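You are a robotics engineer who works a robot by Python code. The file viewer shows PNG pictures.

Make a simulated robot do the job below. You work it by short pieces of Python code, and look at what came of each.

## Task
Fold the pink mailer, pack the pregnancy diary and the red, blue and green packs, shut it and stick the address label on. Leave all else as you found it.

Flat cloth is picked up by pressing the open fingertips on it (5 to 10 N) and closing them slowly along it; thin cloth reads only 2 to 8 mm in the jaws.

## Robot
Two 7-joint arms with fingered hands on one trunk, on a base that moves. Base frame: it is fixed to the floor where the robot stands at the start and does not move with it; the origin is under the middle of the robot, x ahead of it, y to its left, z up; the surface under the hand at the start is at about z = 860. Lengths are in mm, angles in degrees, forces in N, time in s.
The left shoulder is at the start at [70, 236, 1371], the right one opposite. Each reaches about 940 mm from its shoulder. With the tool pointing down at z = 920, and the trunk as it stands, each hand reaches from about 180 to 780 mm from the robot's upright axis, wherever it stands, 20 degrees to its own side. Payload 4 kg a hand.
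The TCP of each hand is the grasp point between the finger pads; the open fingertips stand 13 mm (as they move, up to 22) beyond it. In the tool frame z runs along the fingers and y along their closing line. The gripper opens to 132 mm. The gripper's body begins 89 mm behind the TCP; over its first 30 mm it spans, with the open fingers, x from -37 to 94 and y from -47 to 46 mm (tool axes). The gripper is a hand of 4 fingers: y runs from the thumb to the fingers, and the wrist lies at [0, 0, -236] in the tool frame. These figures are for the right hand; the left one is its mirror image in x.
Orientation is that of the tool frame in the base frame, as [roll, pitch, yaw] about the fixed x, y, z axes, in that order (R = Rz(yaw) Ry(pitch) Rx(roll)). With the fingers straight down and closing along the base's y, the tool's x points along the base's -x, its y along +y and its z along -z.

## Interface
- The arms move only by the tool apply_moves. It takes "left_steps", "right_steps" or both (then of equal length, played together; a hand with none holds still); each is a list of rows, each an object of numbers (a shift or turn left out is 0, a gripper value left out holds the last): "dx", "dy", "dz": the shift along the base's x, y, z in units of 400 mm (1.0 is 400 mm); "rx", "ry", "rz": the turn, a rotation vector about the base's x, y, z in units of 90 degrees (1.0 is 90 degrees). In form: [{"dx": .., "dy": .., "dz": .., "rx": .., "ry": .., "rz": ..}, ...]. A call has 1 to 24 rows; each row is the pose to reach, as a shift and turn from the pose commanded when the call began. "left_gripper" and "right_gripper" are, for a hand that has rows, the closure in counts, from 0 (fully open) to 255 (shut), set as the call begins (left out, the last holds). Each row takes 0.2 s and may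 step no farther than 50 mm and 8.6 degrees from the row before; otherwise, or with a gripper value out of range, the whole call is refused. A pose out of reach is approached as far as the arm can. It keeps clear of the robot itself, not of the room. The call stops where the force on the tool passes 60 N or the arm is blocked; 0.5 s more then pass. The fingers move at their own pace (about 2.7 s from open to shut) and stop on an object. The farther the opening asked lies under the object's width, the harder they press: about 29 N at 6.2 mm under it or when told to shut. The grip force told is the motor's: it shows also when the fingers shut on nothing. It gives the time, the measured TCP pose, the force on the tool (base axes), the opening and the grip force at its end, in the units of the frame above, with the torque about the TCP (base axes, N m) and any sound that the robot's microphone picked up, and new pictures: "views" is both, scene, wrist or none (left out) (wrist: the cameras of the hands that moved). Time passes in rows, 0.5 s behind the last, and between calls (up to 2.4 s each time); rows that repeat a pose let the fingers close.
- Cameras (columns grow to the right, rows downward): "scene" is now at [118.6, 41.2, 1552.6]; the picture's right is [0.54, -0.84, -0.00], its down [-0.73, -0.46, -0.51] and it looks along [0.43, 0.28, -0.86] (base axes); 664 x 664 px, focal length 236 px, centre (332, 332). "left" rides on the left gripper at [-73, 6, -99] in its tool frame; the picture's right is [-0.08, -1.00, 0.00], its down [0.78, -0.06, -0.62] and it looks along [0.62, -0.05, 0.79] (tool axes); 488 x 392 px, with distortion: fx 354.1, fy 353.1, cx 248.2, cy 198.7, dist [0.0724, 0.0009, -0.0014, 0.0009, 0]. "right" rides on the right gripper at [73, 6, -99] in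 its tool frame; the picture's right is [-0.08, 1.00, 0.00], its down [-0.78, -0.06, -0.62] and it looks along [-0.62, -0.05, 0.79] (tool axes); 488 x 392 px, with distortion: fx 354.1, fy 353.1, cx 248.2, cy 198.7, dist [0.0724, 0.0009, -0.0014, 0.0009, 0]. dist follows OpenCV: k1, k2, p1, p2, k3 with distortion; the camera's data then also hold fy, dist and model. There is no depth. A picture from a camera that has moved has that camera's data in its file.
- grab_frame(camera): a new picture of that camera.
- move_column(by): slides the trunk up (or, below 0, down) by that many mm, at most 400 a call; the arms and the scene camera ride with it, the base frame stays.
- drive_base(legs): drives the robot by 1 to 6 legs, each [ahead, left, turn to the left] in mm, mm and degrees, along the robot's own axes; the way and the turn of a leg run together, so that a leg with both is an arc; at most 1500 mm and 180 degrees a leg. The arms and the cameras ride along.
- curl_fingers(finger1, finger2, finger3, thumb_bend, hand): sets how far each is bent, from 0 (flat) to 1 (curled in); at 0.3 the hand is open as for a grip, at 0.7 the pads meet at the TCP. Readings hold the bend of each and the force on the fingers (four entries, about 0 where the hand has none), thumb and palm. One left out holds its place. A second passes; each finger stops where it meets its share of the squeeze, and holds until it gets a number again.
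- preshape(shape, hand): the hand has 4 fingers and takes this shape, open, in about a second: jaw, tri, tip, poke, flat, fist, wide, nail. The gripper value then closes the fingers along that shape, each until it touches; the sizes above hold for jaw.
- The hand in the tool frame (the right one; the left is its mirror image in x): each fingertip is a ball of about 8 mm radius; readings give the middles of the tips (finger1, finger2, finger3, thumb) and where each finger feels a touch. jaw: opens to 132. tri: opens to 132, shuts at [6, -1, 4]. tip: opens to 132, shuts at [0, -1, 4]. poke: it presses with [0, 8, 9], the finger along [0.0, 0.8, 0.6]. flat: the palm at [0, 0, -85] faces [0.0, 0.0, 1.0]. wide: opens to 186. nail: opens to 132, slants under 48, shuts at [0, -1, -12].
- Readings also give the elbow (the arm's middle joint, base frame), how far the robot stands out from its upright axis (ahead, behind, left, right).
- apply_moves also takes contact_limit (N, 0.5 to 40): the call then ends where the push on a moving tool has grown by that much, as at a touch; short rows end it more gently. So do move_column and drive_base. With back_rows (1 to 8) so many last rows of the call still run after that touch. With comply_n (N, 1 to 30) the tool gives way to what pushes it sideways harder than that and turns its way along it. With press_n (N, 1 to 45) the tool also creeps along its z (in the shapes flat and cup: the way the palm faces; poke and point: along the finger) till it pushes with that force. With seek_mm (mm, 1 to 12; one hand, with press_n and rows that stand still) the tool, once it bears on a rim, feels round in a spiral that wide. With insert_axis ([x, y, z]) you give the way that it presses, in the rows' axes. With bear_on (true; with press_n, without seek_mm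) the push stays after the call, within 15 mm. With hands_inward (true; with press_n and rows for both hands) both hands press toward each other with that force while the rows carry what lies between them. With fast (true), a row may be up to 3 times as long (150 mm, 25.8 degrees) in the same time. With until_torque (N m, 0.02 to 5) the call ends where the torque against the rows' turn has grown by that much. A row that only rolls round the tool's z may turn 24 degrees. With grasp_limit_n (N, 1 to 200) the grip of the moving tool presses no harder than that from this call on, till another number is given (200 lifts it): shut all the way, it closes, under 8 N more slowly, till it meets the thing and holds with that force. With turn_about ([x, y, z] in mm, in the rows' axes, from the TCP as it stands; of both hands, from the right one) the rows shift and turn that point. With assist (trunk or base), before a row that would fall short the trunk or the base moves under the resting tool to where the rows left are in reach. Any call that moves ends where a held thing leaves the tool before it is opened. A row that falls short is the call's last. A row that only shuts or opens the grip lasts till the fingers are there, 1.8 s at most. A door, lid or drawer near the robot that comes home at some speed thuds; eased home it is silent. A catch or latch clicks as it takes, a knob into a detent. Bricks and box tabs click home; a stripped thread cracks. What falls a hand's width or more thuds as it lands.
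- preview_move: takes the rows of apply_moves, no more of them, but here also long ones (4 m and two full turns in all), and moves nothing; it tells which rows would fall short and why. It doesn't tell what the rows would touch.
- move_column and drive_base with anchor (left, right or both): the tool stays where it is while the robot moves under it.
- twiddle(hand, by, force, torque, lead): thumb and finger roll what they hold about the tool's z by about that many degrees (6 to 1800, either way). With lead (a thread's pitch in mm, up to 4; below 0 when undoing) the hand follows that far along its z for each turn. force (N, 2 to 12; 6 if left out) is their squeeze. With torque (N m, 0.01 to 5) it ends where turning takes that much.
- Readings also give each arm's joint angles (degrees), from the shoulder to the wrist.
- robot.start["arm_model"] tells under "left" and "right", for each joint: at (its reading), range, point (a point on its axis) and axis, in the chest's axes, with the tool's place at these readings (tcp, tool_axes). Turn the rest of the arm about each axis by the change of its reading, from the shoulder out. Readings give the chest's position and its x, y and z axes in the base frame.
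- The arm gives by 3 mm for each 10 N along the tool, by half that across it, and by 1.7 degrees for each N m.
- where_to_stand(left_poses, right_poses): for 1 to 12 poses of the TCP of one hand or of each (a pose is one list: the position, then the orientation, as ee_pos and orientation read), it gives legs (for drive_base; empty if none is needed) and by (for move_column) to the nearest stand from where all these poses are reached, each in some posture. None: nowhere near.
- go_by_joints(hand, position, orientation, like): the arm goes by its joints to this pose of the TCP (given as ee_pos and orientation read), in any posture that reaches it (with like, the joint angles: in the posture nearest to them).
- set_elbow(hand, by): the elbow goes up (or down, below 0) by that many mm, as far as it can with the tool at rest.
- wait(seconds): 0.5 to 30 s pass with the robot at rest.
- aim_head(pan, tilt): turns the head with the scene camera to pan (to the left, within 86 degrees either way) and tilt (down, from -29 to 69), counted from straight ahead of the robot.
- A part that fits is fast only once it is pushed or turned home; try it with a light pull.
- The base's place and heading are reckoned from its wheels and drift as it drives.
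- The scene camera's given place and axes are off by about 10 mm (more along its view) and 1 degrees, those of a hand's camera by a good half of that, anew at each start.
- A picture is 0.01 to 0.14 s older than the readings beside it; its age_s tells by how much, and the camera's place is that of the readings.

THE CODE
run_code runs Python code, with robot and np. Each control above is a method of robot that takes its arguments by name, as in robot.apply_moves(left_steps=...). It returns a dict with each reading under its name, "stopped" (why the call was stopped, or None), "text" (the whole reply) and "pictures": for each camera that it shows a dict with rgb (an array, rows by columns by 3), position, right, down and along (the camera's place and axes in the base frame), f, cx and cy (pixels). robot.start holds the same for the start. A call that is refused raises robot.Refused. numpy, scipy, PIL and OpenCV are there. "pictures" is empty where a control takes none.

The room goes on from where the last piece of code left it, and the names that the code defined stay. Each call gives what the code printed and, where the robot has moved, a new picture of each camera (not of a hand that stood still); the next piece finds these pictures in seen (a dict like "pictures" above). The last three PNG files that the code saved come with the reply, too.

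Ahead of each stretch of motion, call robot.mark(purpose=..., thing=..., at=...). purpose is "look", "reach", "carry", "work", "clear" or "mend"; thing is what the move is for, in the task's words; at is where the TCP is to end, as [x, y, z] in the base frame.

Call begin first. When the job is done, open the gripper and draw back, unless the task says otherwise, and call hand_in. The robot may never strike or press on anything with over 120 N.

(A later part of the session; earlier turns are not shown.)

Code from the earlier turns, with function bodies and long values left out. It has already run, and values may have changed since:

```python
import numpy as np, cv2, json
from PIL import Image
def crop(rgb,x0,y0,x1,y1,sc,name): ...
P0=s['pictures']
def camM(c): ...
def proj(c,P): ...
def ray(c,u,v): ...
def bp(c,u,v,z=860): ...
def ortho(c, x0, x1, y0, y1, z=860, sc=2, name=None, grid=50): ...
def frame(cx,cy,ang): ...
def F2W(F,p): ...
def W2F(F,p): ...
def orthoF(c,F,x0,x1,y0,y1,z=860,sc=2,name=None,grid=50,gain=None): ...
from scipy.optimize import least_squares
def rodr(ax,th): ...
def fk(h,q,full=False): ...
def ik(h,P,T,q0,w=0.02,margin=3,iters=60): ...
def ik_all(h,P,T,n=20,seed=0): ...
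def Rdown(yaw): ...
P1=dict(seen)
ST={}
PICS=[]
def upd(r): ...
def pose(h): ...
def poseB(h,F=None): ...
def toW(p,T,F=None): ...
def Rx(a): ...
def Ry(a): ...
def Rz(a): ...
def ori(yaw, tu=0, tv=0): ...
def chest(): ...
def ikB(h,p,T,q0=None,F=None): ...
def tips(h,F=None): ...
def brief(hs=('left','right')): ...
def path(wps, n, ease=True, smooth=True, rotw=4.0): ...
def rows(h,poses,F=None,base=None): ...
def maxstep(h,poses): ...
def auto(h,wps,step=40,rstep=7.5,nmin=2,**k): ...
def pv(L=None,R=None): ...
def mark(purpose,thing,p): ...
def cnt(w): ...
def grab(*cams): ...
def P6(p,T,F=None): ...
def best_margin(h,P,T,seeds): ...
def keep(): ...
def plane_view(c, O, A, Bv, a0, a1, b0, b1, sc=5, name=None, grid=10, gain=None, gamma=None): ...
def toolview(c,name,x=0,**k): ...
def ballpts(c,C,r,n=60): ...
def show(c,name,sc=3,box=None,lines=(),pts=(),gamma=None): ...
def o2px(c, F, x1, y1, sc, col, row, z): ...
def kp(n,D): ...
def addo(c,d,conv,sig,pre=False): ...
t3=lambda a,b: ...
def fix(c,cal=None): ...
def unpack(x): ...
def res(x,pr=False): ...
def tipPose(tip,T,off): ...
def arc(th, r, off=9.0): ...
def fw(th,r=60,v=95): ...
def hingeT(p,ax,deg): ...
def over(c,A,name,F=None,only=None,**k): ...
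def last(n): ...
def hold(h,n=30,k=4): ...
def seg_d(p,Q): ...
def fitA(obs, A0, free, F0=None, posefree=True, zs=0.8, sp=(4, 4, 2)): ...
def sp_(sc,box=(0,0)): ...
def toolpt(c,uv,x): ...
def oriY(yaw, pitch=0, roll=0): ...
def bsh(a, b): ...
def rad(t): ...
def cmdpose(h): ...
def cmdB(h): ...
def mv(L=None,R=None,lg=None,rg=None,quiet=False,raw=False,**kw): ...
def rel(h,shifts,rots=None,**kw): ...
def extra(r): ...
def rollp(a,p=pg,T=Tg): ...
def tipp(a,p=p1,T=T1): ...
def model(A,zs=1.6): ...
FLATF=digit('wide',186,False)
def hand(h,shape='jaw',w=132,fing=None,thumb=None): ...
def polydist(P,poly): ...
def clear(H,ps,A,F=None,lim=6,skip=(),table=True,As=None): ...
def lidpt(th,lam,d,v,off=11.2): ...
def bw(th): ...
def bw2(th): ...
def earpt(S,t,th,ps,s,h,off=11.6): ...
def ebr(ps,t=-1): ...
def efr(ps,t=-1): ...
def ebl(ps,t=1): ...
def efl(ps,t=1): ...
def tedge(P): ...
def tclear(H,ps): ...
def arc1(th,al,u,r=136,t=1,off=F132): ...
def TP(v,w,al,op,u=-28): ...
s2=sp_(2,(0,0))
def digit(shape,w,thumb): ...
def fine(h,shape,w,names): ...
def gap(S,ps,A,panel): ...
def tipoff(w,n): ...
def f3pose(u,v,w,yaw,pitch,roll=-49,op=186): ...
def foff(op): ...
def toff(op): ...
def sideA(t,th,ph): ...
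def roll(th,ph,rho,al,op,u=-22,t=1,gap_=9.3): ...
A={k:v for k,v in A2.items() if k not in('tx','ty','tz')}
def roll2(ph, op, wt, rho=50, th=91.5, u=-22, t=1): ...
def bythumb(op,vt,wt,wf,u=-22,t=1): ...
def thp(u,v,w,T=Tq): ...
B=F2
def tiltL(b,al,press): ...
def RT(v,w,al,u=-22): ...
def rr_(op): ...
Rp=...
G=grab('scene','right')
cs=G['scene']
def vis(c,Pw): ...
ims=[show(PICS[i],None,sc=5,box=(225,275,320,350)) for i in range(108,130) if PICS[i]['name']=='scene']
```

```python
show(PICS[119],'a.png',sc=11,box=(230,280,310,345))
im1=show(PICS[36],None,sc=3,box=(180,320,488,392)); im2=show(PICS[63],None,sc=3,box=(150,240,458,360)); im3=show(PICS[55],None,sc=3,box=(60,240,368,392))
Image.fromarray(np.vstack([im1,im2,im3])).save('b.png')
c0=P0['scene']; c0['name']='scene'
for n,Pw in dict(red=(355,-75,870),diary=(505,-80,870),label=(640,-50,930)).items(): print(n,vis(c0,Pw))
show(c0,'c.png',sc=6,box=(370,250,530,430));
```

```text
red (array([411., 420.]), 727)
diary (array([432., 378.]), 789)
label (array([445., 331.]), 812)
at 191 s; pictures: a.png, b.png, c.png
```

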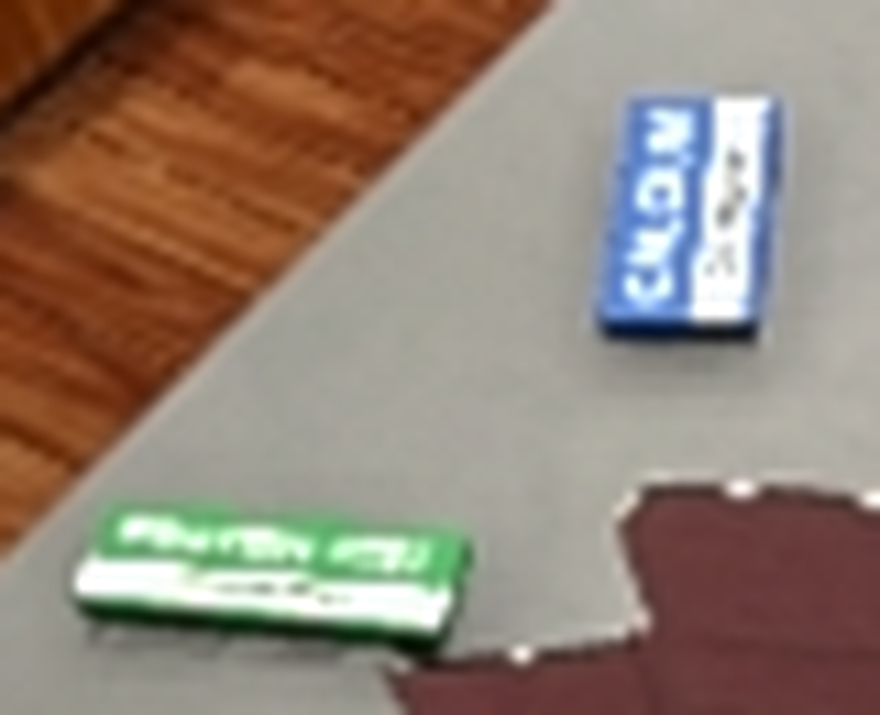

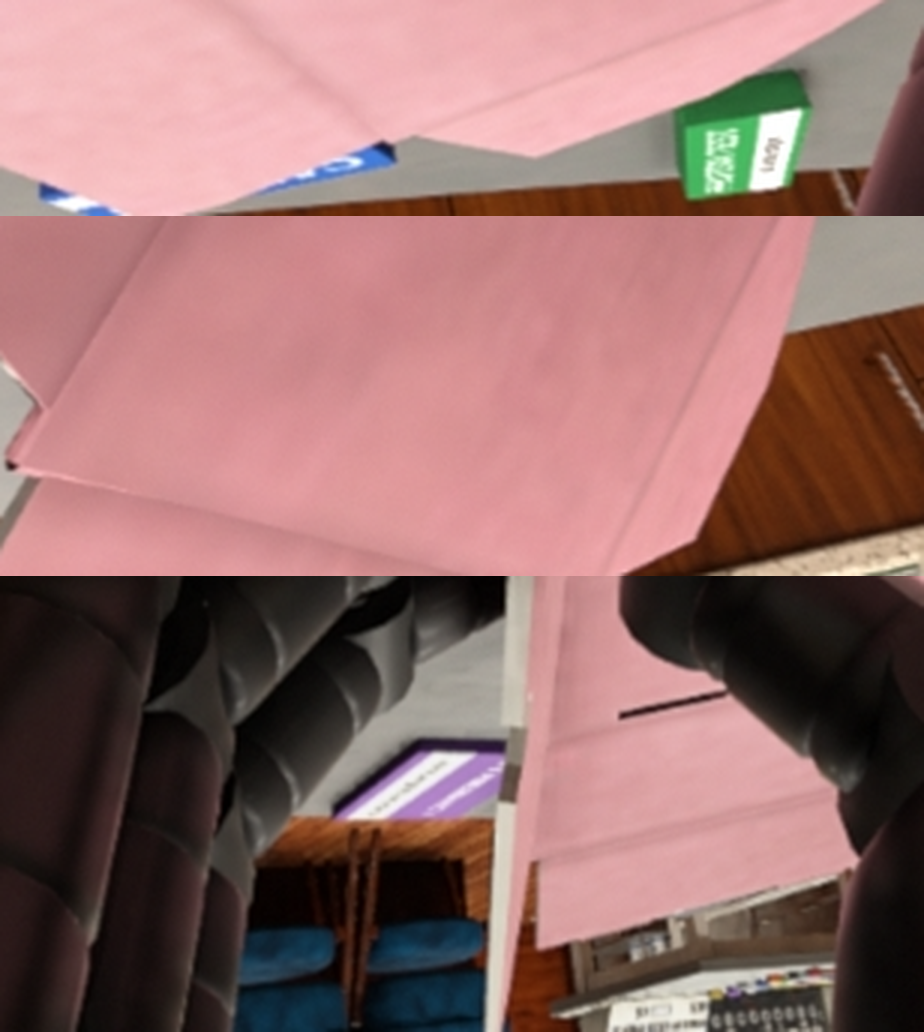

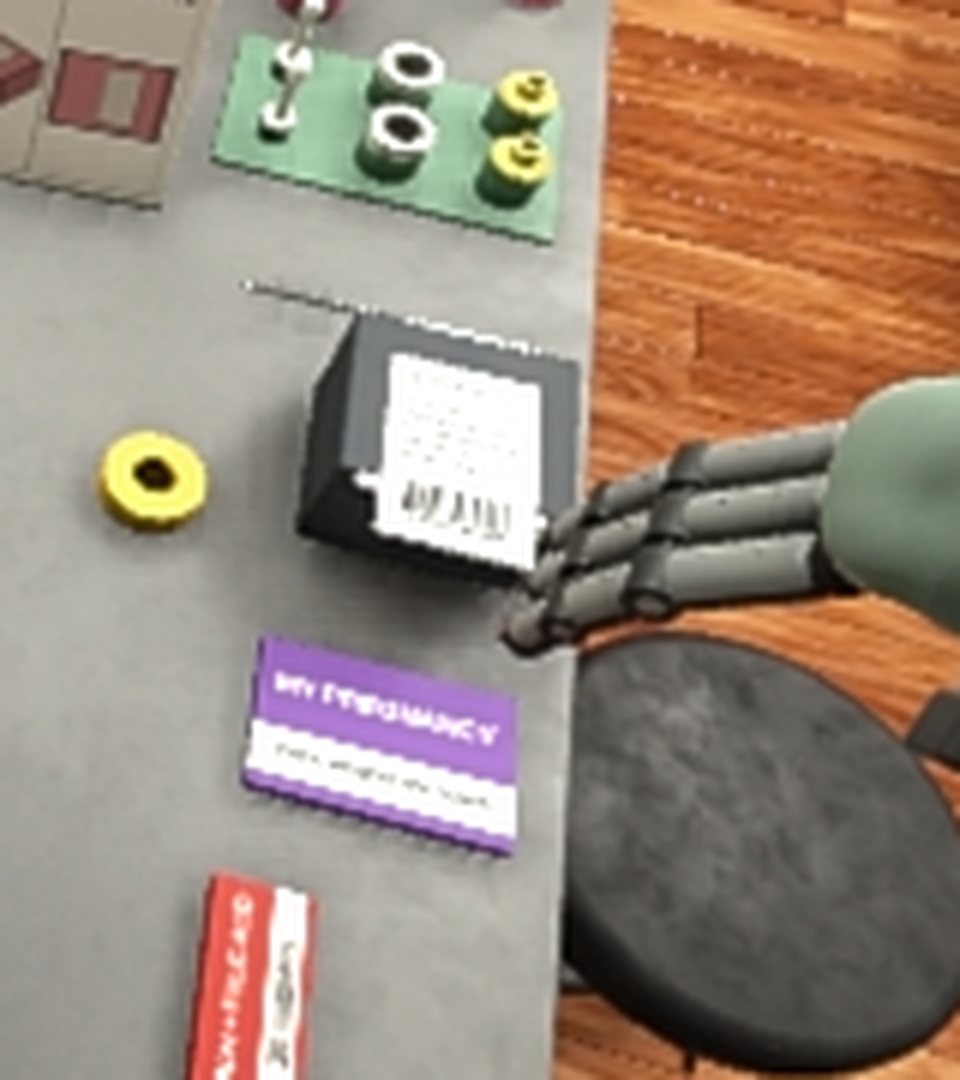

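```python
def cub(x):
    u,v,a,L,W,Hh=x; R=Rz(a); 
    return np.array([[u,v,0]+R@[sx*L/2,sy*W/2,z] for z in(Hh,0) for sx,sy in((1,1),(1,-1),(-1,-1),(-1,1))])
def cubL(x):
    P=cub(x); return [F2W(B,P[[0,1,2,3,0]]),F2W(B,P[[4,5,6,7,4]])]+[F2W(B,P[[i,i+4]]) for i in range(4)]
def fitC(obs,x0,prior=None):
    x0=np.array(x0,float)
    def rs(x):
        P=F2W(B,cub(x)); r=[]
        for c,i,uv in obs:
            cc=fix(c); w=2. if c['name']=='scene' else 0.7
            if isinstance(i,int): r+=list(w*(proj(cc,P[i])-uv))
            else: r.append(w*seg_d(np.array(uv,float),proj(cc,np.linspace(P[i[0]],P[i[1]],12))))
        return np.r_[r,(x-x0)/np.array(prior or [200,200,60,100,100,30])]
    so=least_squares(rs,x0,loss='soft_l1'); print(so.x.round(1),'res',np.abs(so.fun[:-6]).max().round(1)); return so.x
s8=sp_(8,(440,330)); s11=sp_(11,(230,280)); s3=sp_(3,(180,320)); s6=sp_(6,(370,250))
OBJ={}
# x axis (length) pointing to the far side / to the left
OBJ['diary']=fitC([(cs,0,s8(255,762)),(cs,1,s8(280,553)),(cs,2,s8(665,700)),(cs,3,s8(663,937)),(cs,4,s8(248,770))],[-150,-480,70,135,90,8])
OBJ['red']=fitC([(cs,0,s8(215,893)),(cs,1,s8(366,957)),(cs,2,s8(336,1304)),(cs,3,s8(176,1235)),(cs,7,s8(160,1228)),(cs,4,s8(198,908))],[-260,-380,-10,100,55,15])
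OBJ['disp']=fitC([(cs,0,s8(455,112)),(cs,1,s8(780,232)),(cs,2,s8(785,478)),(cs,3,s8(432,335)),(cs,4,s8(355,213)),(cs,7,s8(332,412)),(cs,6,s8(648,542))],[10,-580,-15,100,110,70])
c9=PICS[119]
OBJ['blue']=fitC([(c9,0,s11(628,94)),(c9,1,s11(786,98)),(c9,2,s11(760,326)),(c9,3,s11(597,320)),(c9,7,s11(603,338)),(c9,6,s11(757,343))],[330,150,5,100,55,15])
c36=PICS[36]
OBJ['green']=fitC([(c9,1,s11(110,497)),(c9,2,s11(470,533)),(c9,3,s11(443,636)),(c9,0,s11(70,593)),(c9,4,s11(80,618)),(c9,7,s11(446,655)),
                   (c36,2,s3(678,122)),(c36,3,s3(808,105)),(c36,1,s3(690,200)),(c36,0,s3(792,188)),(c36,7,s3(797,72))],[160,270,90,120,45,20])
show(fix(cs),'a.png',sc=6,box=(440,330,550,505),lines=cubL(OBJ['diary'])+cubL(OBJ['red'])+cubL(OBJ['disp']))
show(fix(c9),'b.png',sc=11,box=(230,280,310,345),lines=cubL(OBJ['blue'])+cubL(OBJ['green']))
Hd=OBJ['disp'][5]
print([W2F(B,bp(fix(cs),*s8(*q),861+Hd+1)).round() for q in[(503,182),(728,259),(726,530),(483,437)]],cub(OBJ['disp']).round())
print(W2F(B,np.array([-38.9,60.6,861])), [W2F(B,bp(fix(cs),*s8(*q),861+12)).round() for q in[(125,298),(48,295),(205,312)]])
```

```text
[ -60.3 -494.6   69.9  131.8   85.4    6.3] res 0.6
[-181.5 -394.   -19.9  104.7   46.7   12.8] res 1.6
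[  91.7 -559.2  -21.5  106.7  116.4   72.4] res 2.0
[359.9 174.4   4.6 112.6  56.9   9.6] res 0.9
[187.1 281.4  89.1 122.4  40.8  10.7] res 1.2
[array([ 133., -533.,   73.]), array([ 106., -607.,   73.]), array([  -4., -563.,   73.]), array([  23., -490.,   73.])] [[ 163. -525.   72.]
 [ 120. -633.   72.]
 [  21. -594.   72.]
 [  63. -485.   72.]
 [ 163. -525.    0.]
 [ 120. -633.    0.]
 [  21. -594.    0.]
 [  63. -485.    0.]]
[-421.57137925  -40.43837464    0.        ] [array([ 103., -409.,   12.]), array([ 101., -378.,   12.]), array([  99., -440.,   12.])]
at 191 s; pictures: a.png, b.png
```

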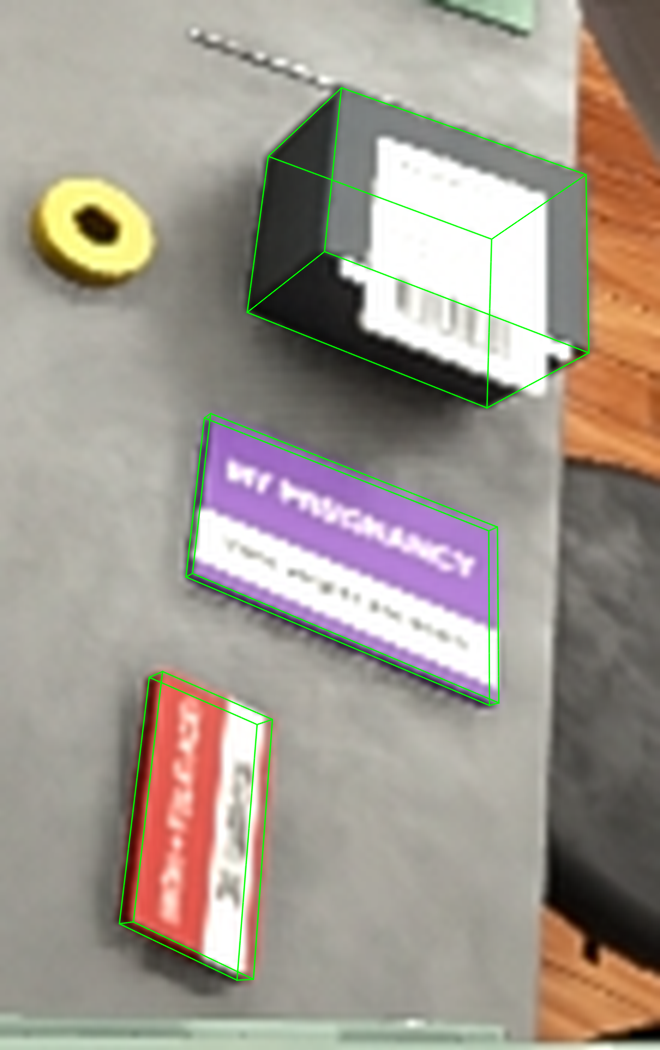

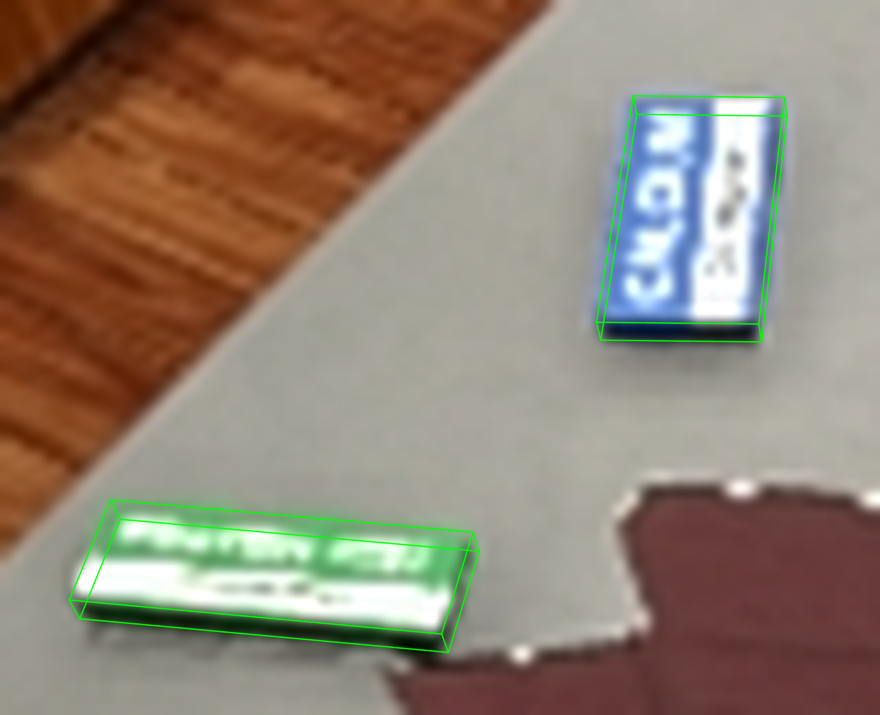

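```python
def P6l(p,T): return P6(p,T)
def ikz(h,p,T,dz=0,q0=None):
    return ikB(h,np.asarray(p,float)-[0,0,dz],T,q0)
for dz in(0,-100,-200,-260):
    for u,tilt in[(360,0),(340,0),(340,8),(340,15),(355,20),(355,27)]:
        T=ori(-85.4,tilt,0); q,e1,e2=ikz('left',[u,173,15],T,dz,[50,20,-110,60,-50,20,60]); print(dz,u,tilt,q.round(),round(e1,1),round(e2,1))
for n,p,y,h in[('diary',(-60,-495,15),160,'right'),('red',(-181,-394,15),70,'right'),('green',(187,281,15),179,'left')]:
    for dz in(0,-150):
        q,e1,e2=ikz(h,p,ori(y),dz); print(n,dz,q.round(),round(e1,1),round(e2,1))
print(robot.where_to_stand(left_poses=[P6(np.array([355,174,15.]),ori(-85.4))])['text'])
```

```text
0 360 0 [  82.   -2. -144.   25.  -36.   42.   59.] 71.4 11.4
0 340 0 [  80.   -3. -144.   22.  -41.   43.   55.] 55.6 8.8
0 340 8 [  80.   -3. -144.   23.  -38.   36.   56.] 31.9 4.7
0 340 15 [  78.   -3. -144.   21.  -36.   30.   55.] 10.9 1.5
0 355 20 [  77.   -3. -144.   20.  -33.   26.   56.] 7.1 0.9
0 355 27 [  75.    5. -117.   29.  -39.    3.   36.] 0.1 0.0
-100 360 0 [  92.   -1. -144.   31.  -42.   45.   58.] 51.4 10.1
-100 340 0 [  88.   -4. -144.   22.  -51.   47.   48.] 33.9 6.4
-100 340 8 [  88.   -4. -144.   22.  -48.   42.   50.] 14.0 2.2
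-100 340 15 [  85.   -2. -123.   20.  -57.   22.   34.] 0.1 0.0
-100 355 20 [  86.    4. -117.   29.  -54.   12.   36.] 0.0 0.0
-100 355 27 [  86.   14. -111.   48.  -48.   -3.   39.] 0.2 0.0
-200 360 0 [ 101.   -1. -144.   34.  -49.   52.   55.] 52.9 9.5
-200 340 0 [  98.   -4. -144.   25.  -59.   51.   44.] 28.3 5.9
-200 340 8 [  94.   -7. -144.   16.  -61.   50.   40.] 10.5 1.7
-200 340 15 [  96.    3. -116.   30.  -67.   19.   33.] 0.0 0.0
-200 355 20 [  96.    8. -112.   38.  -63.   11.   36.] 0.1 0.0
-200 355 27 [  95.   17. -107.   55.  -58.   -2.   41.] 0.1 0.0
-260 360 0 [  97.   -8. -144.   12.  -69.   57.   33.] 39.4 9.3
-260 340 0 [ 102.   -6. -144.   22.  -66.   59.   39.] 43.1 7.4
-260 340 8 [ 106.   -2. -144.   34.  -56.   49.   49.] 12.4 2.3
-260 340 15 [ 101.    2. -117.   28.  -72.   22.   31.] 0.0 0.0
-260 355 20 [ 101.    7. -111.   37.  -68.   13.   34.] 0.0 0.0
-260 355 27 [ 100.   17. -105.   55.  -63.   -0.   41.] 0.0 0.0
diary 0 [ 101.   84. -140.  110.  -53.  -11.  -44.] 0.0 0.0
diary -150 [ 62.  96. -71. 122. -81.  -3. -39.] 0.1 0.1
red 0 [  84.   88. -134.  134.  -50.  -32.   58.] 0.1 0.0
red -150 [ 78.  99. -92. 141. -81.  -1.  65.] 26.6 8.6
green 0 [  91.   20. -140.   61.  -45.   23.  -45.] 0.0 0.0
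green -150 [ 107.   27. -133.   73.  -60.   24.  -48.] 0.0 0.0
legs: [[225.0, 0.0, 0.0]]
by: 0.0
at 191 s; pictures: scene
```

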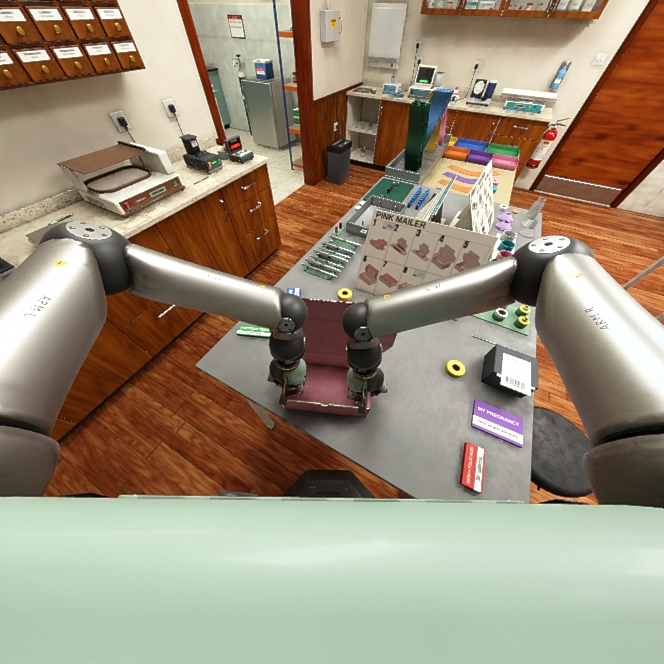

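```python
print(FLATF)
A.update(B=90,F=90,lid=-6.5,dR=-3,dL=0)
def armclear(h,ps,A,q=None,lim=70):
    m=model(A,0.8); c,C=chest(); out=[]
    for p,T in ps:
        q,e1,e2=ikB(h,p,T,q); _,_,pts,_=fk(h,q,True); P=W2F(B,c+pts@C.T)
        seg=np.vstack([np.linspace(P[3],P[4],15),np.linspace(P[4],P[6],4)])
        d={n:polydist(seg,m[n]).min() for n in('lid','tuck','dL','dR')}; n=min(d,key=d.get)
        out.append('%s %d (e%.0f)'%(n,d[n],e1))
    print(out)
Tb=ori(-85.4,26,0); Pb=np.array([350,173.5,13.5]); preB=(Pb-70*Tb[:,2],Tb)
pl,Tl=poseB('left')
wp=[(pl,Tl),(np.array([-22,122,100.]),oriY(-90,0,0)),(np.array([-14,215,128.]),ori(-89,3,0)),(np.array([60,312,120.]),ori(-88,12,0)),(np.array([190,305,105.]),ori(-87,22,0)),(np.array([285,215,92.]),ori(-86,26,0)),preB]
Lp=path(wp,21); print(maxstep('left',Lp))
clear(hand('left','nail',132),Lp,A,lim=15); armclear('left',Lp+[(Pb,Tb)],A)
ad=np.radians(OBJ['diary'][2]-90); far=np.array([np.cos(ad),np.sin(ad),0]); Pd=np.r_[OBJ['diary'][:2],14]; Td=ori(OBJ['diary'][2]+90)
preD=(Pd-far*28+[0,0,75],Td)
pr,Tr=cmdB('right')
wp=[(pr,Tr),(np.array([-22,-120,62.]),oriY(90,-3,0)),(np.array([-26,-150,118.]),oriY(98,0,0)),(np.array([-60,-330,132.]),oriY(132,0,0)),preD]
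Rp=[(pr+[0,0,5],Tr)]+path([(pr+[0,0,7],Tr)]+wp[1:],20); print(maxstep('right',Rp))
for w in(30,100): clear(hand('right','jaw',w),Rp[:10],A,lim=6)
pv(L=Lp,R=Rp)
```

```text
[[ 29. -89.]
 [ 69. -55.]
 [ 92. -32.]
 [102. -12.]]
(np.float64(43.52555573350482), np.float64(2.954754653905852))
0 [-20.0, 114.0, 49.0] []
1 [-21.0, 115.0, 63.0] []
2 [-22.0, 117.0, 85.0] []
3 [-22.0, 124.0, 103.0] []
4 [-20.0, 152.0, 117.0] []
5 [-17.0, 195.0, 126.0] []
6 [-10.0, 230.0, 128.0] []
7 [8.0, 268.0, 126.0] []
8 [34.0, 300.0, 123.0] []
9 [62.0, 312.0, 120.0] []
10 [96.0, 311.0, 116.0] []
11 [135.0, 310.0, 112.0] []
12 [173.0, 307.0, 107.0] []
13 [204.0, 301.0, 103.0] []
14 [232.0, 280.0, 100.0] []
15 [257.0, 249.0, 97.0] []
16 [281.0, 220.0, 93.0] []
17 [298.0, 200.0, 88.0] []
18 [310.0, 185.0, 82.0] []
19 [317.0, 176.0, 78.0] []
20 [319.0, 174.0, 76.0] []
['tuck 114 (e0)', 'tuck 117 (e0)', 'tuck 120 (e0)', 'tuck 124 (e0)', 'tuck 134 (e0)', 'tuck 155 (e0)', 'dL 170 (e0)', 'dL 178 (e0)', 'dL 186 (e0)', 'dL 183 (e0)', 'dL 172 (e0)', 'dL 162 (e0)', 'dL 156 (e0)', 'dL 153 (e0)', 'dL 144 (e0)', 'dL 135 (e0)', 'dL 134 (e0)', 'dL 141 (e0)', 'tuck 136 (e0)', 'tuck 134 (e0)', 'tuck 133 (e0)', 'tuck 101 (e0)']
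(np.float64(31.52013664261889), np.float64(5.186011336320031))
0 [-22.0, -118.0, 33.0] []
1 [-22.0, -118.0, 39.0] []
2 [-22.0, -118.0, 48.0] []
3 [-22.0, -120.0, 64.0] []
4 [-23.0, -128.0, 88.0] ['sR:f1tip 1', 'iR:f1tip 1']
5 [-25.0, -143.0, 113.0] []
6 [-28.0, -161.0, 120.0] []
7 [-32.0, -184.0, 124.0] []
8 [-37.0, -211.0, 127.0] []
9 [-43.0, -241.0, 129.0] []
0 [-22.0, -118.0, 33.0] []
1 [-22.0, -118.0, 39.0] []
2 [-22.0, -118.0, 48.0] []
3 [-22.0, -120.0, 64.0] []
4 [-23.0, -128.0, 88.0] []
5 [-25.0, -143.0, 113.0] []
6 [-28.0, -161.0, 120.0] []
7 [-32.0, -184.0, 124.0] []
8 [-37.0, -211.0, 127.0] []
9 [-43.0, -241.0, 129.0] []
every row is in reach
left fingertips at the last pose, as now bent (base frame): [[411.0, 658.0, 914.0], [427.0, 672.0, 924.0], [442.0, 686.0, 934.0], [413.0, 687.0, 925.0]]
right fingertips at the last pose, as now bent (base frame): [[497.0, -120.0, 941.0], [490.0, -98.0, 941.0], [483.0, -76.0, 941.0], [511.0, -92.0, 943.0]]
at 191 s; pictures: scene
```

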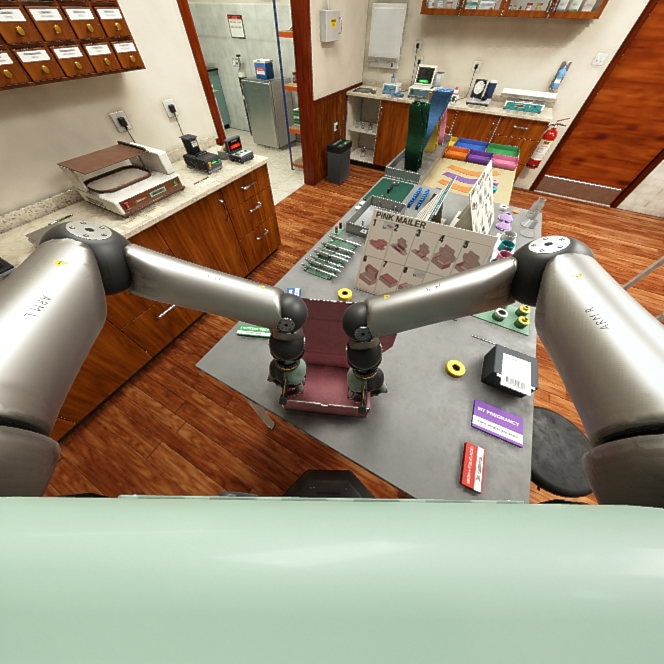

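```python
mark('clear','mailer side walls',[-22,122,100])
r=upd(robot.preshape(shape='tip',hand='left')); brief(['left'])
pl,Tl=poseB('left')
wp=[(pl,Tl),(np.array([-22,122,100.]),oriY(-90,0,0)),(np.array([-14,215,128.]),ori(-89,3,0)),(np.array([60,312,120.]),ori(-88,12,0)),(np.array([190,305,105.]),ori(-87,22,0)),(np.array([285,215,92.]),ori(-86,26,0)),preB]
Lp=path(wp,22); print(maxstep('left',Lp))
wp=[(pr+[0,0,7],Tr),(np.array([-22,-119,66.]),oriY(90,-3,0)),(np.array([-26,-145,120.]),oriY(98,0,0)),(np.array([-60,-330,132.]),oriY(132,0,0)),preD]
Rp=[(pr+[0,0,4],Tr),(pr+[0,0,7],Tr)]+path(wp,20)
mark('reach','pregnancy diary and blue pack',preD[0])
r=mv(L=Lp,R=Rp,lg=cnt(82),rg=cnt(102))
G=grab('scene','left','right')
over(G['scene'],A,'s.png',sc=4,box=(230,270,480,470))
show(fix(G['left']),'l.png',sc=2,lines=cubL(OBJ['blue'])); show(fix(G['right']),'r.png',sc=2,lines=cubL(OBJ['diary']));
print(ST['left_fingertips'])
```

```text
t 191.8 stopped None
left p [-21.9 116.7  35.7] z [-0.009  0.151 -0.988] y [-0.    -0.988 -0.151] F [-0.   1.1 -0.4] M [-0.   -0.04 -0.02] w 131.7 gf 0.1 tip ff [0.0, 0.0, 0.0, 0.0, 0.0, 0.0]
    tips [[-44.7, 24.7, 25.3], [-22.4, 46.0, 18.7], [1.5, 23.0, 26.1], [-21.3, 185.8, 38.7]] q [86.7, 19.3, -118.5, 108.4, -71.5, -12.7, 84.6]
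(np.float64(41.879886604351825), np.float64(3.431457099318278))
t 196.9 stopped None
left p [319.3 171.1  74.1] z [ 0.436  0.001 -0.9  ] y [ 0.071 -0.997  0.033] F [ 0.3 -0.1  0.2] M [0.01 0.04 0.02] w 81.7 gf 0.0 tip ff [0.1, 0.1, 0.1, 0.1, 0.1, 0.0]
    tips [[300.7, 67.1, 78.7], [324.9, 122.6, 71.1], [341.9, 71.7, 98.4], [316.9, 221.2, 70.3]] q [84.6, 19.0, -112.3, 60.3, -46.1, -9.5, 43.4]
right p [ -86.3 -486.8   88.3] z [-0.003 -0.004 -1.   ] y [-0.94   0.341  0.002] F [ 0.3 -0.3 -0.1] M [0.   0.02 0.03] w 100.1 gf 0.0 jaw ff [0.0, 0.1, 0.1, 0.0, 0.0, 0.1]
    tips [[-148.5, -487.6, 83.6], [-141.1, -467.0, 83.4], [-132.6, -445.7, 81.8], [-29.3, -507.5, 84.2]] q [102.6, 97.1, -124.2, 122.6, -72.5, -13.1, -41.7]
[[-22.8, 102.5, -12.4], [-0.1, 48.6, 5.1], [23.1, 101.5, -12.1], [0.1, -50.2, 2.4]]
at 197 s; pictures: scene, right, left, s.png, l.png, r.png
```

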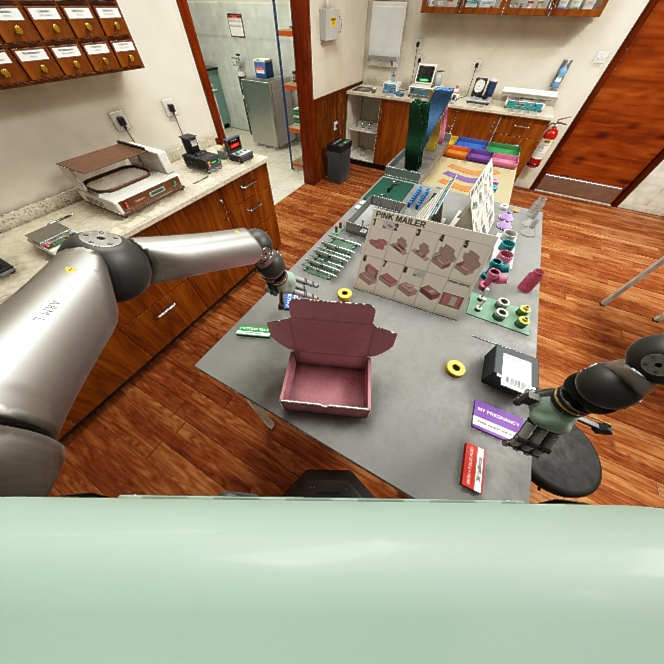

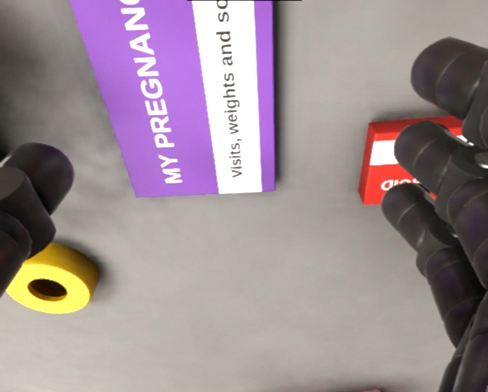

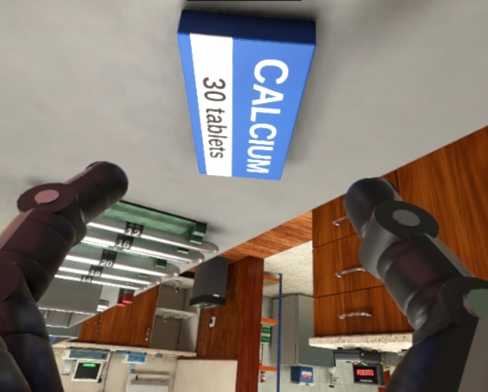

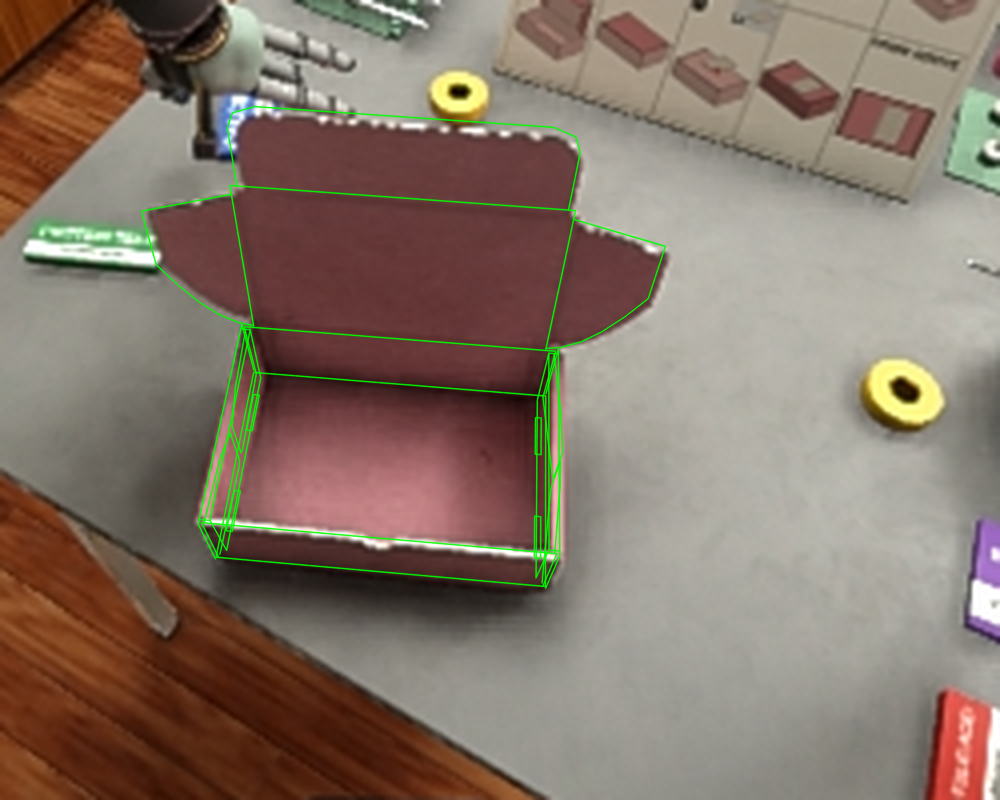

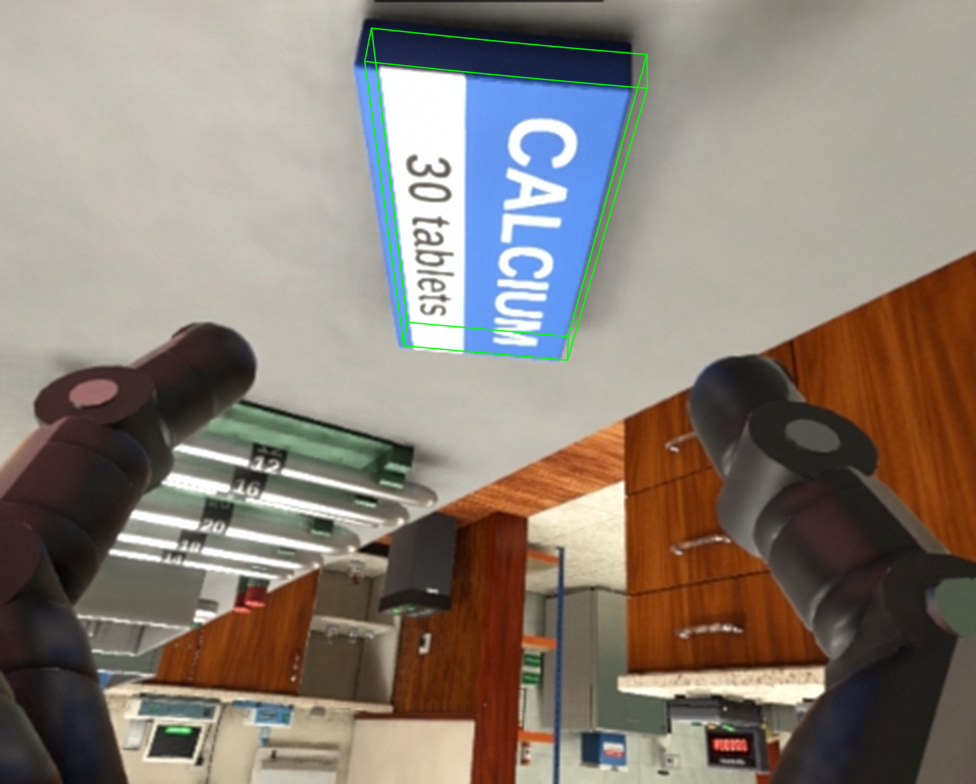

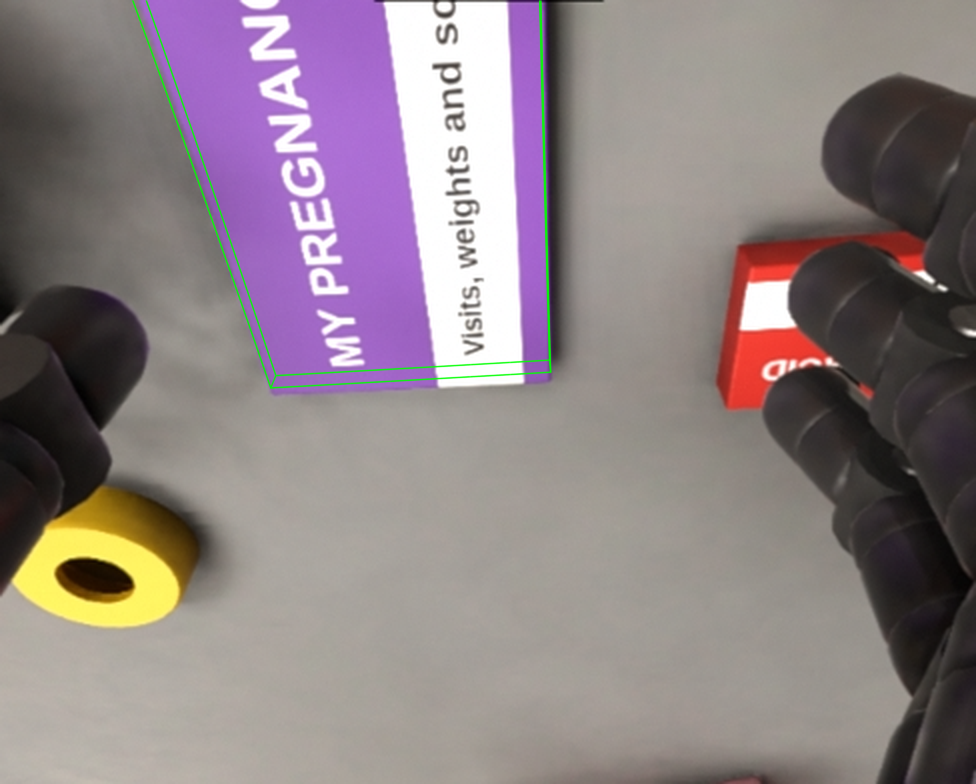

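```python
cl,cr=G['left'],G['right']
OBJ['blue']=fitC([(cl,2,s2(356,65)),(cl,3,s2(630,88)),(cl,0,s2(560,360)),(cl,1,s2(400,347)),(cl,6,s2(365,20)),(cl,7,s2(631,44))],OBJ['blue'])
OBJ['diary']=fitC([(cr,1,s2(272,393)),(cr,0,s2(551,379)),(cr,(1,2),s2(135,2)),(cr,(0,3),s2(547,2)),(cs,0,s8(255,762)),(cs,1,s8(280,553)),(cs,2,s8(665,700)),(cs,3,s8(663,937)),(cs,4,s8(248,770))],OBJ['diary'])
OBJ['red']=fitC([(cr,0,s2(728,408)),(cr,1,s2(750,268)),(cr,5,s2(738,245)),(cr,4,s2(718,385)),(cr,(5,6),s2(900,233)),(cs,0,s8(215,893)),(cs,1,s8(366,957)),(cs,2,s8(336,1304)),(cs,3,s8(176,1235)),(cs,7,s8(160,1228))],OBJ['red'])
show(fix(cr),'r.png',sc=2,lines=cubL(OBJ['diary'])+cubL(OBJ['red']))
show(fix(PICS[55]),'a.png',sc=6,box=(160,280,240,330),lines=cubL(OBJ['diary']));
```

```text
[357.  172.2   5.  110.   54.2  12.6] res 0.3
[ -61.  -493.2   69.6  131.1   85.1    8.6] res 0.9
[-180.8 -393.1  -19.3  106.1   46.4   13.5] res 1.8
at 197 s; pictures: r.png, a.png
```

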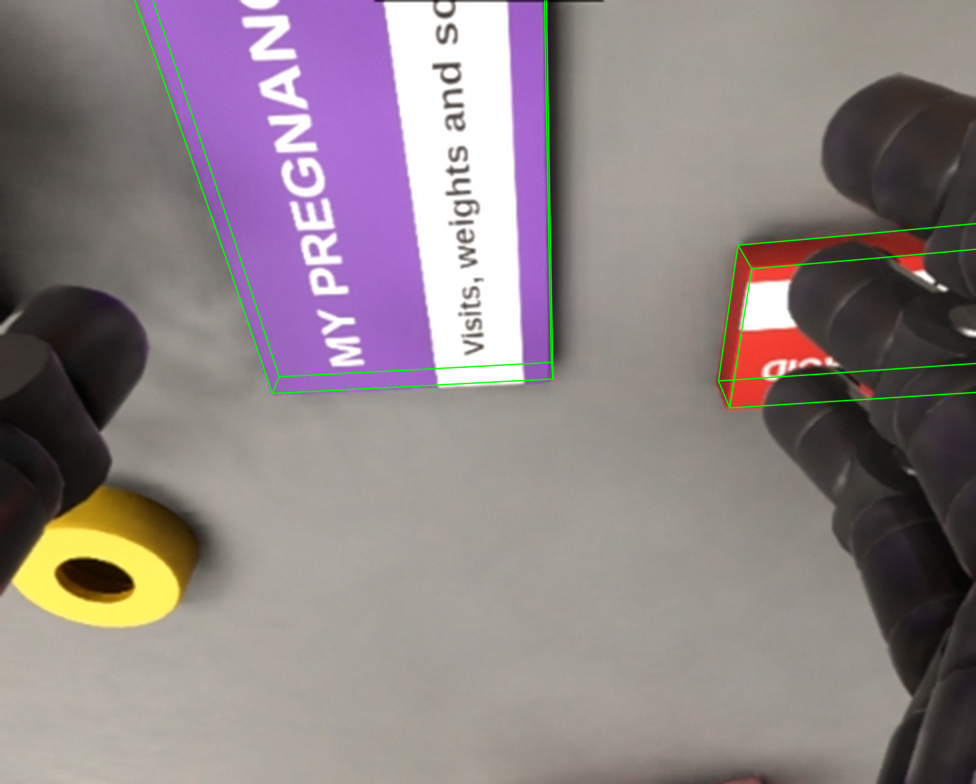

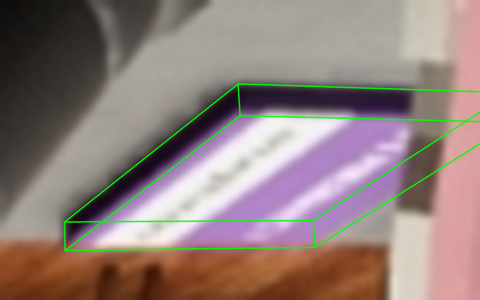

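```python
x=OBJ['diary']; ad=np.radians(x[2]-90); far=np.array([np.cos(ad),np.sin(ad),0]); Td=ori(x[2]+90); Pd=np.r_[x[:2],14.2]+far*(-0.5)
Rp=[(Pd-far*a+[0,0,b],Td) for a,b in[(24,62),(16,42),(7,24),(1.5,11),(0,3),(0,0)]]
x=OBJ['blue']; Tb=ori(x[2]-90,26,0); Pb=np.array([x[0]-7,x[1]-0.6,14.0])
Lp=[(Pb-Tb[:,2]*d,Tb) for d in(58,42,25,12,4,0)]
pv(L=Lp)
mark('reach','pregnancy diary and blue pack',Pd)
r=mv(L=Lp,R=Rp)
G=grab('left','right')
show(fix(G['left']),'l.png',sc=2,lines=cubL(OBJ['blue'])); show(fix(G['right']),'r.png',sc=2,lines=cubL(OBJ['diary']));
```

```text
every row is in reach
left fingertips at the last pose, as now bent (base frame): [[496.0, 601.0, 881.0], [482.0, 659.0, 874.0], [526.0, 629.0, 901.0], [416.0, 733.0, 871.0]]
   > left_touch: [-, -, -, [-5.4, -57.2, 13.2]]
t 199.0 stopped None
left p [349.6 170.6  16.4] z [ 0.438 -0.001 -0.899] y [ 0.075 -0.996  0.038] F [-1.  -0.3  3. ] M [ 0.19 -0.01  0.03] w 82.3 gf 0.0 tip ff [0.0, 0.0, 0.1, 0.1, 3.4, 0.0]
    tips [[331.4, 66.5, 21.4], [355.4, 122.1, 13.6], [372.6, 71.4, 41.2], [347.2, 220.8, 11.0]] q [77.3, 7.9, -117.0, 36.8, -39.7, 0.0, 38.9]
right p [ -62.8 -494.8   14.2] z [ 0.006  0.005 -1.   ] y [-0.938  0.348 -0.003] F [-0.3 -0.3 -0.2] M [-0.01  0.02 -0.03] w 100.1 gf 0.1 jaw ff [0.0, 0.0, 0.1, 0.0, 0.0, 0.0]
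    tips [[-124.9, -495.1, 8.9], [-117.4, -474.5, 9.0], [-108.7, -453.3, 7.7], [-5.8, -515.9, 10.4]] q [94.0, 87.1, -131.0, 111.6, -54.5, -12.6, -44.9]
at 199 s; pictures: scene, right, left, l.png, r.png
```

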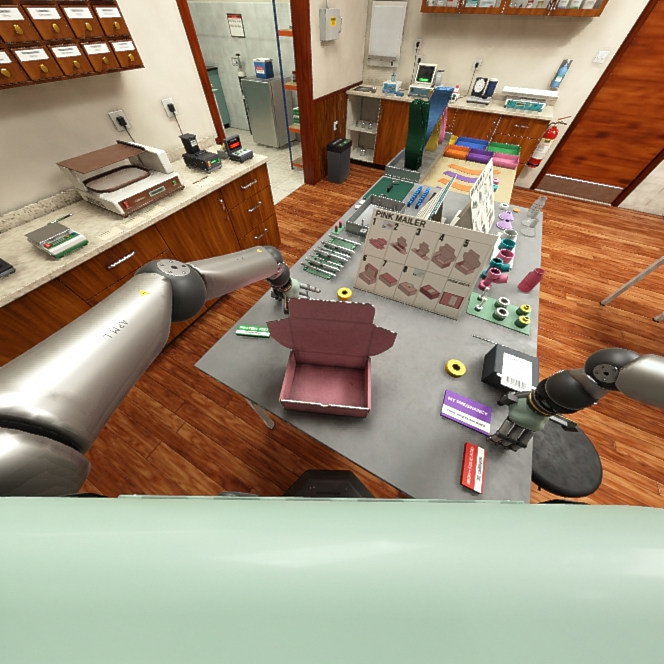

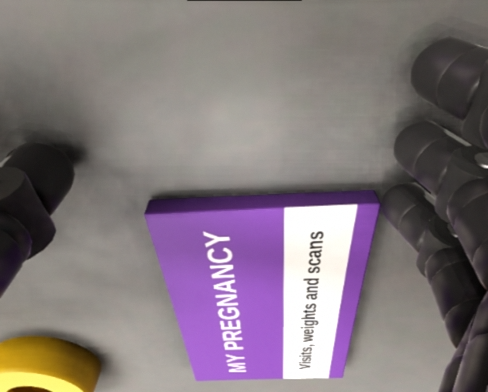

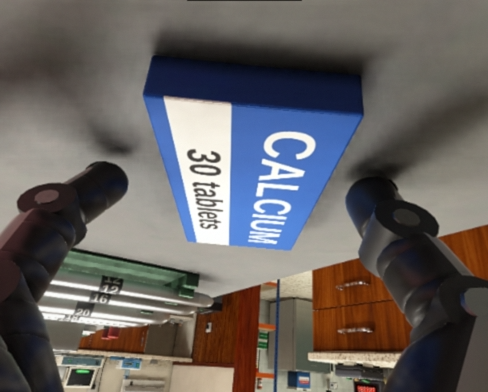

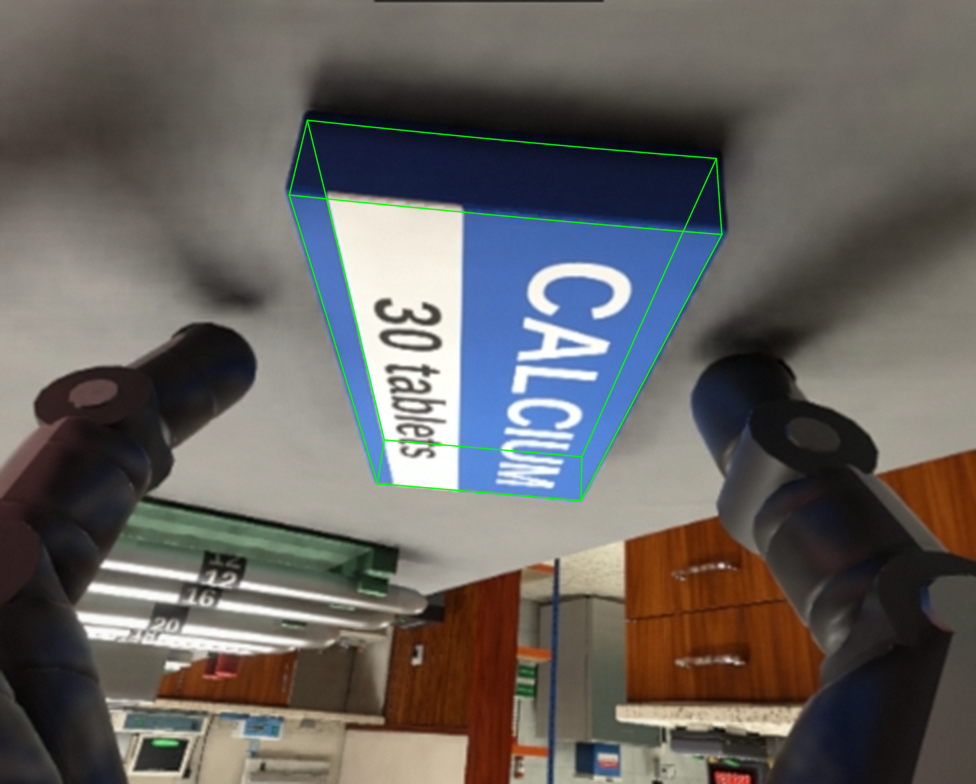

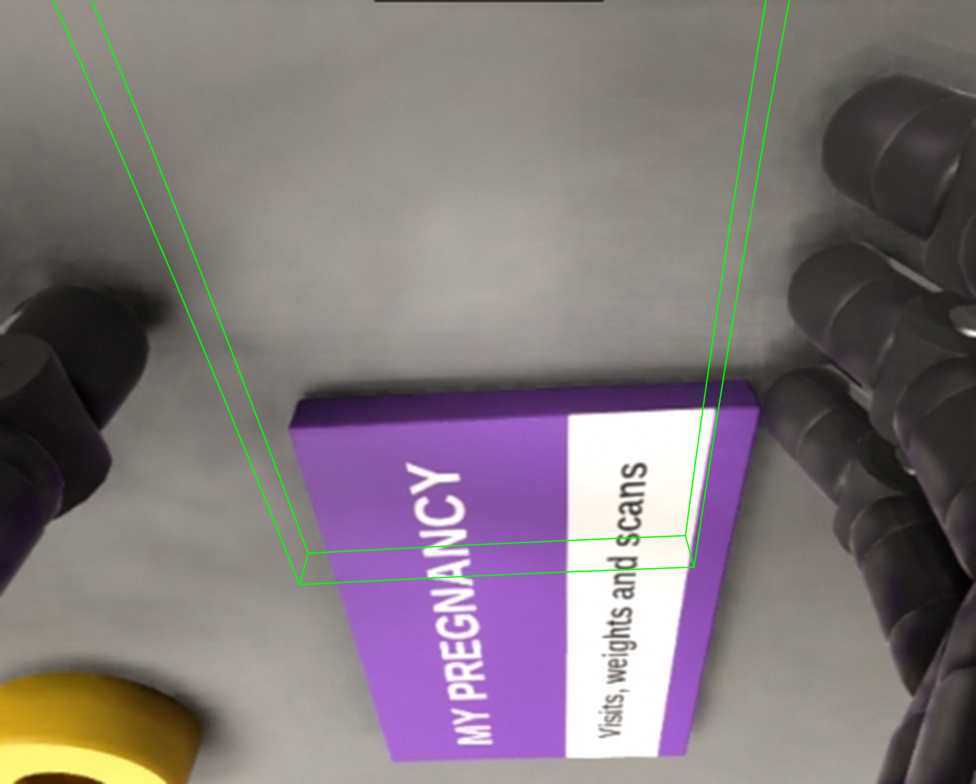

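```python
cr=G['right']; G.update(grab('scene')); cs2=G['scene']
x0=OBJ['diary'].copy(); OBJ['diary0']=x0.copy(); x0[:2]+=[28,88]
OBJ['diary']=fitC([(cr,2,s2(290,428)),(cr,3,s2(759,407)),(cr,6,s2(298,401)),(cr,7,s2(750,380)),(cr,1,s2(392,761)),(cr,0,s2(686,755))],x0,prior=[100,100,30,1,1,3])
print(OBJ['diary'][:2]-OBJ['diary0'][:2])
L_=sum([cubL(OBJ[k]) for k in('diary','red','disp','green')],[])
over(cs2,A,'s.png',sc=3,box=(220,260,560,505)); show(fix(cs2),'a.png',sc=6,box=(420,330,550,505),lines=L_)
print(r['text'][-600:])
```

```text
[ -37.2 -408.7   68.7  130.7   84.3    7.2] res 0.7
[23.74129227 84.55077048]
tips: [[21.9, 58.2, 4.9], [0.0, 58.3, 5.0], [-22.9, 57.5, 6.5], [0.0, -60.7, 4.0]]
right_joint angles: [94.0, 87.1, -131.0, 111.6, -54.5, -12.6, -44.9]
right_elbow: [428.0, -301.7, 1356.8]
left joints allow a turn about the tool's z of: [230.0, -300.0]
right joints allow a turn about the tool's z of: [210.0, -120.0]
trunk travel left (down, up): [-852.0, 88.0]
robot x, y, heading: [-38.9, 60.6, 41.3]
stands out: [813.0, 288.0, 335.0, 651.0]
chest position: [-36.1, 63.2, 1371.4]
chest axes: [[0.7508, 0.6605, -0.0028], [-0.6605, 0.7509, 0.0019], [0.0033, 0.0004, 1.0]]
head pan, tilt: [0.1, 55.1]
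at 199 s; pictures: s.png, a.png
```

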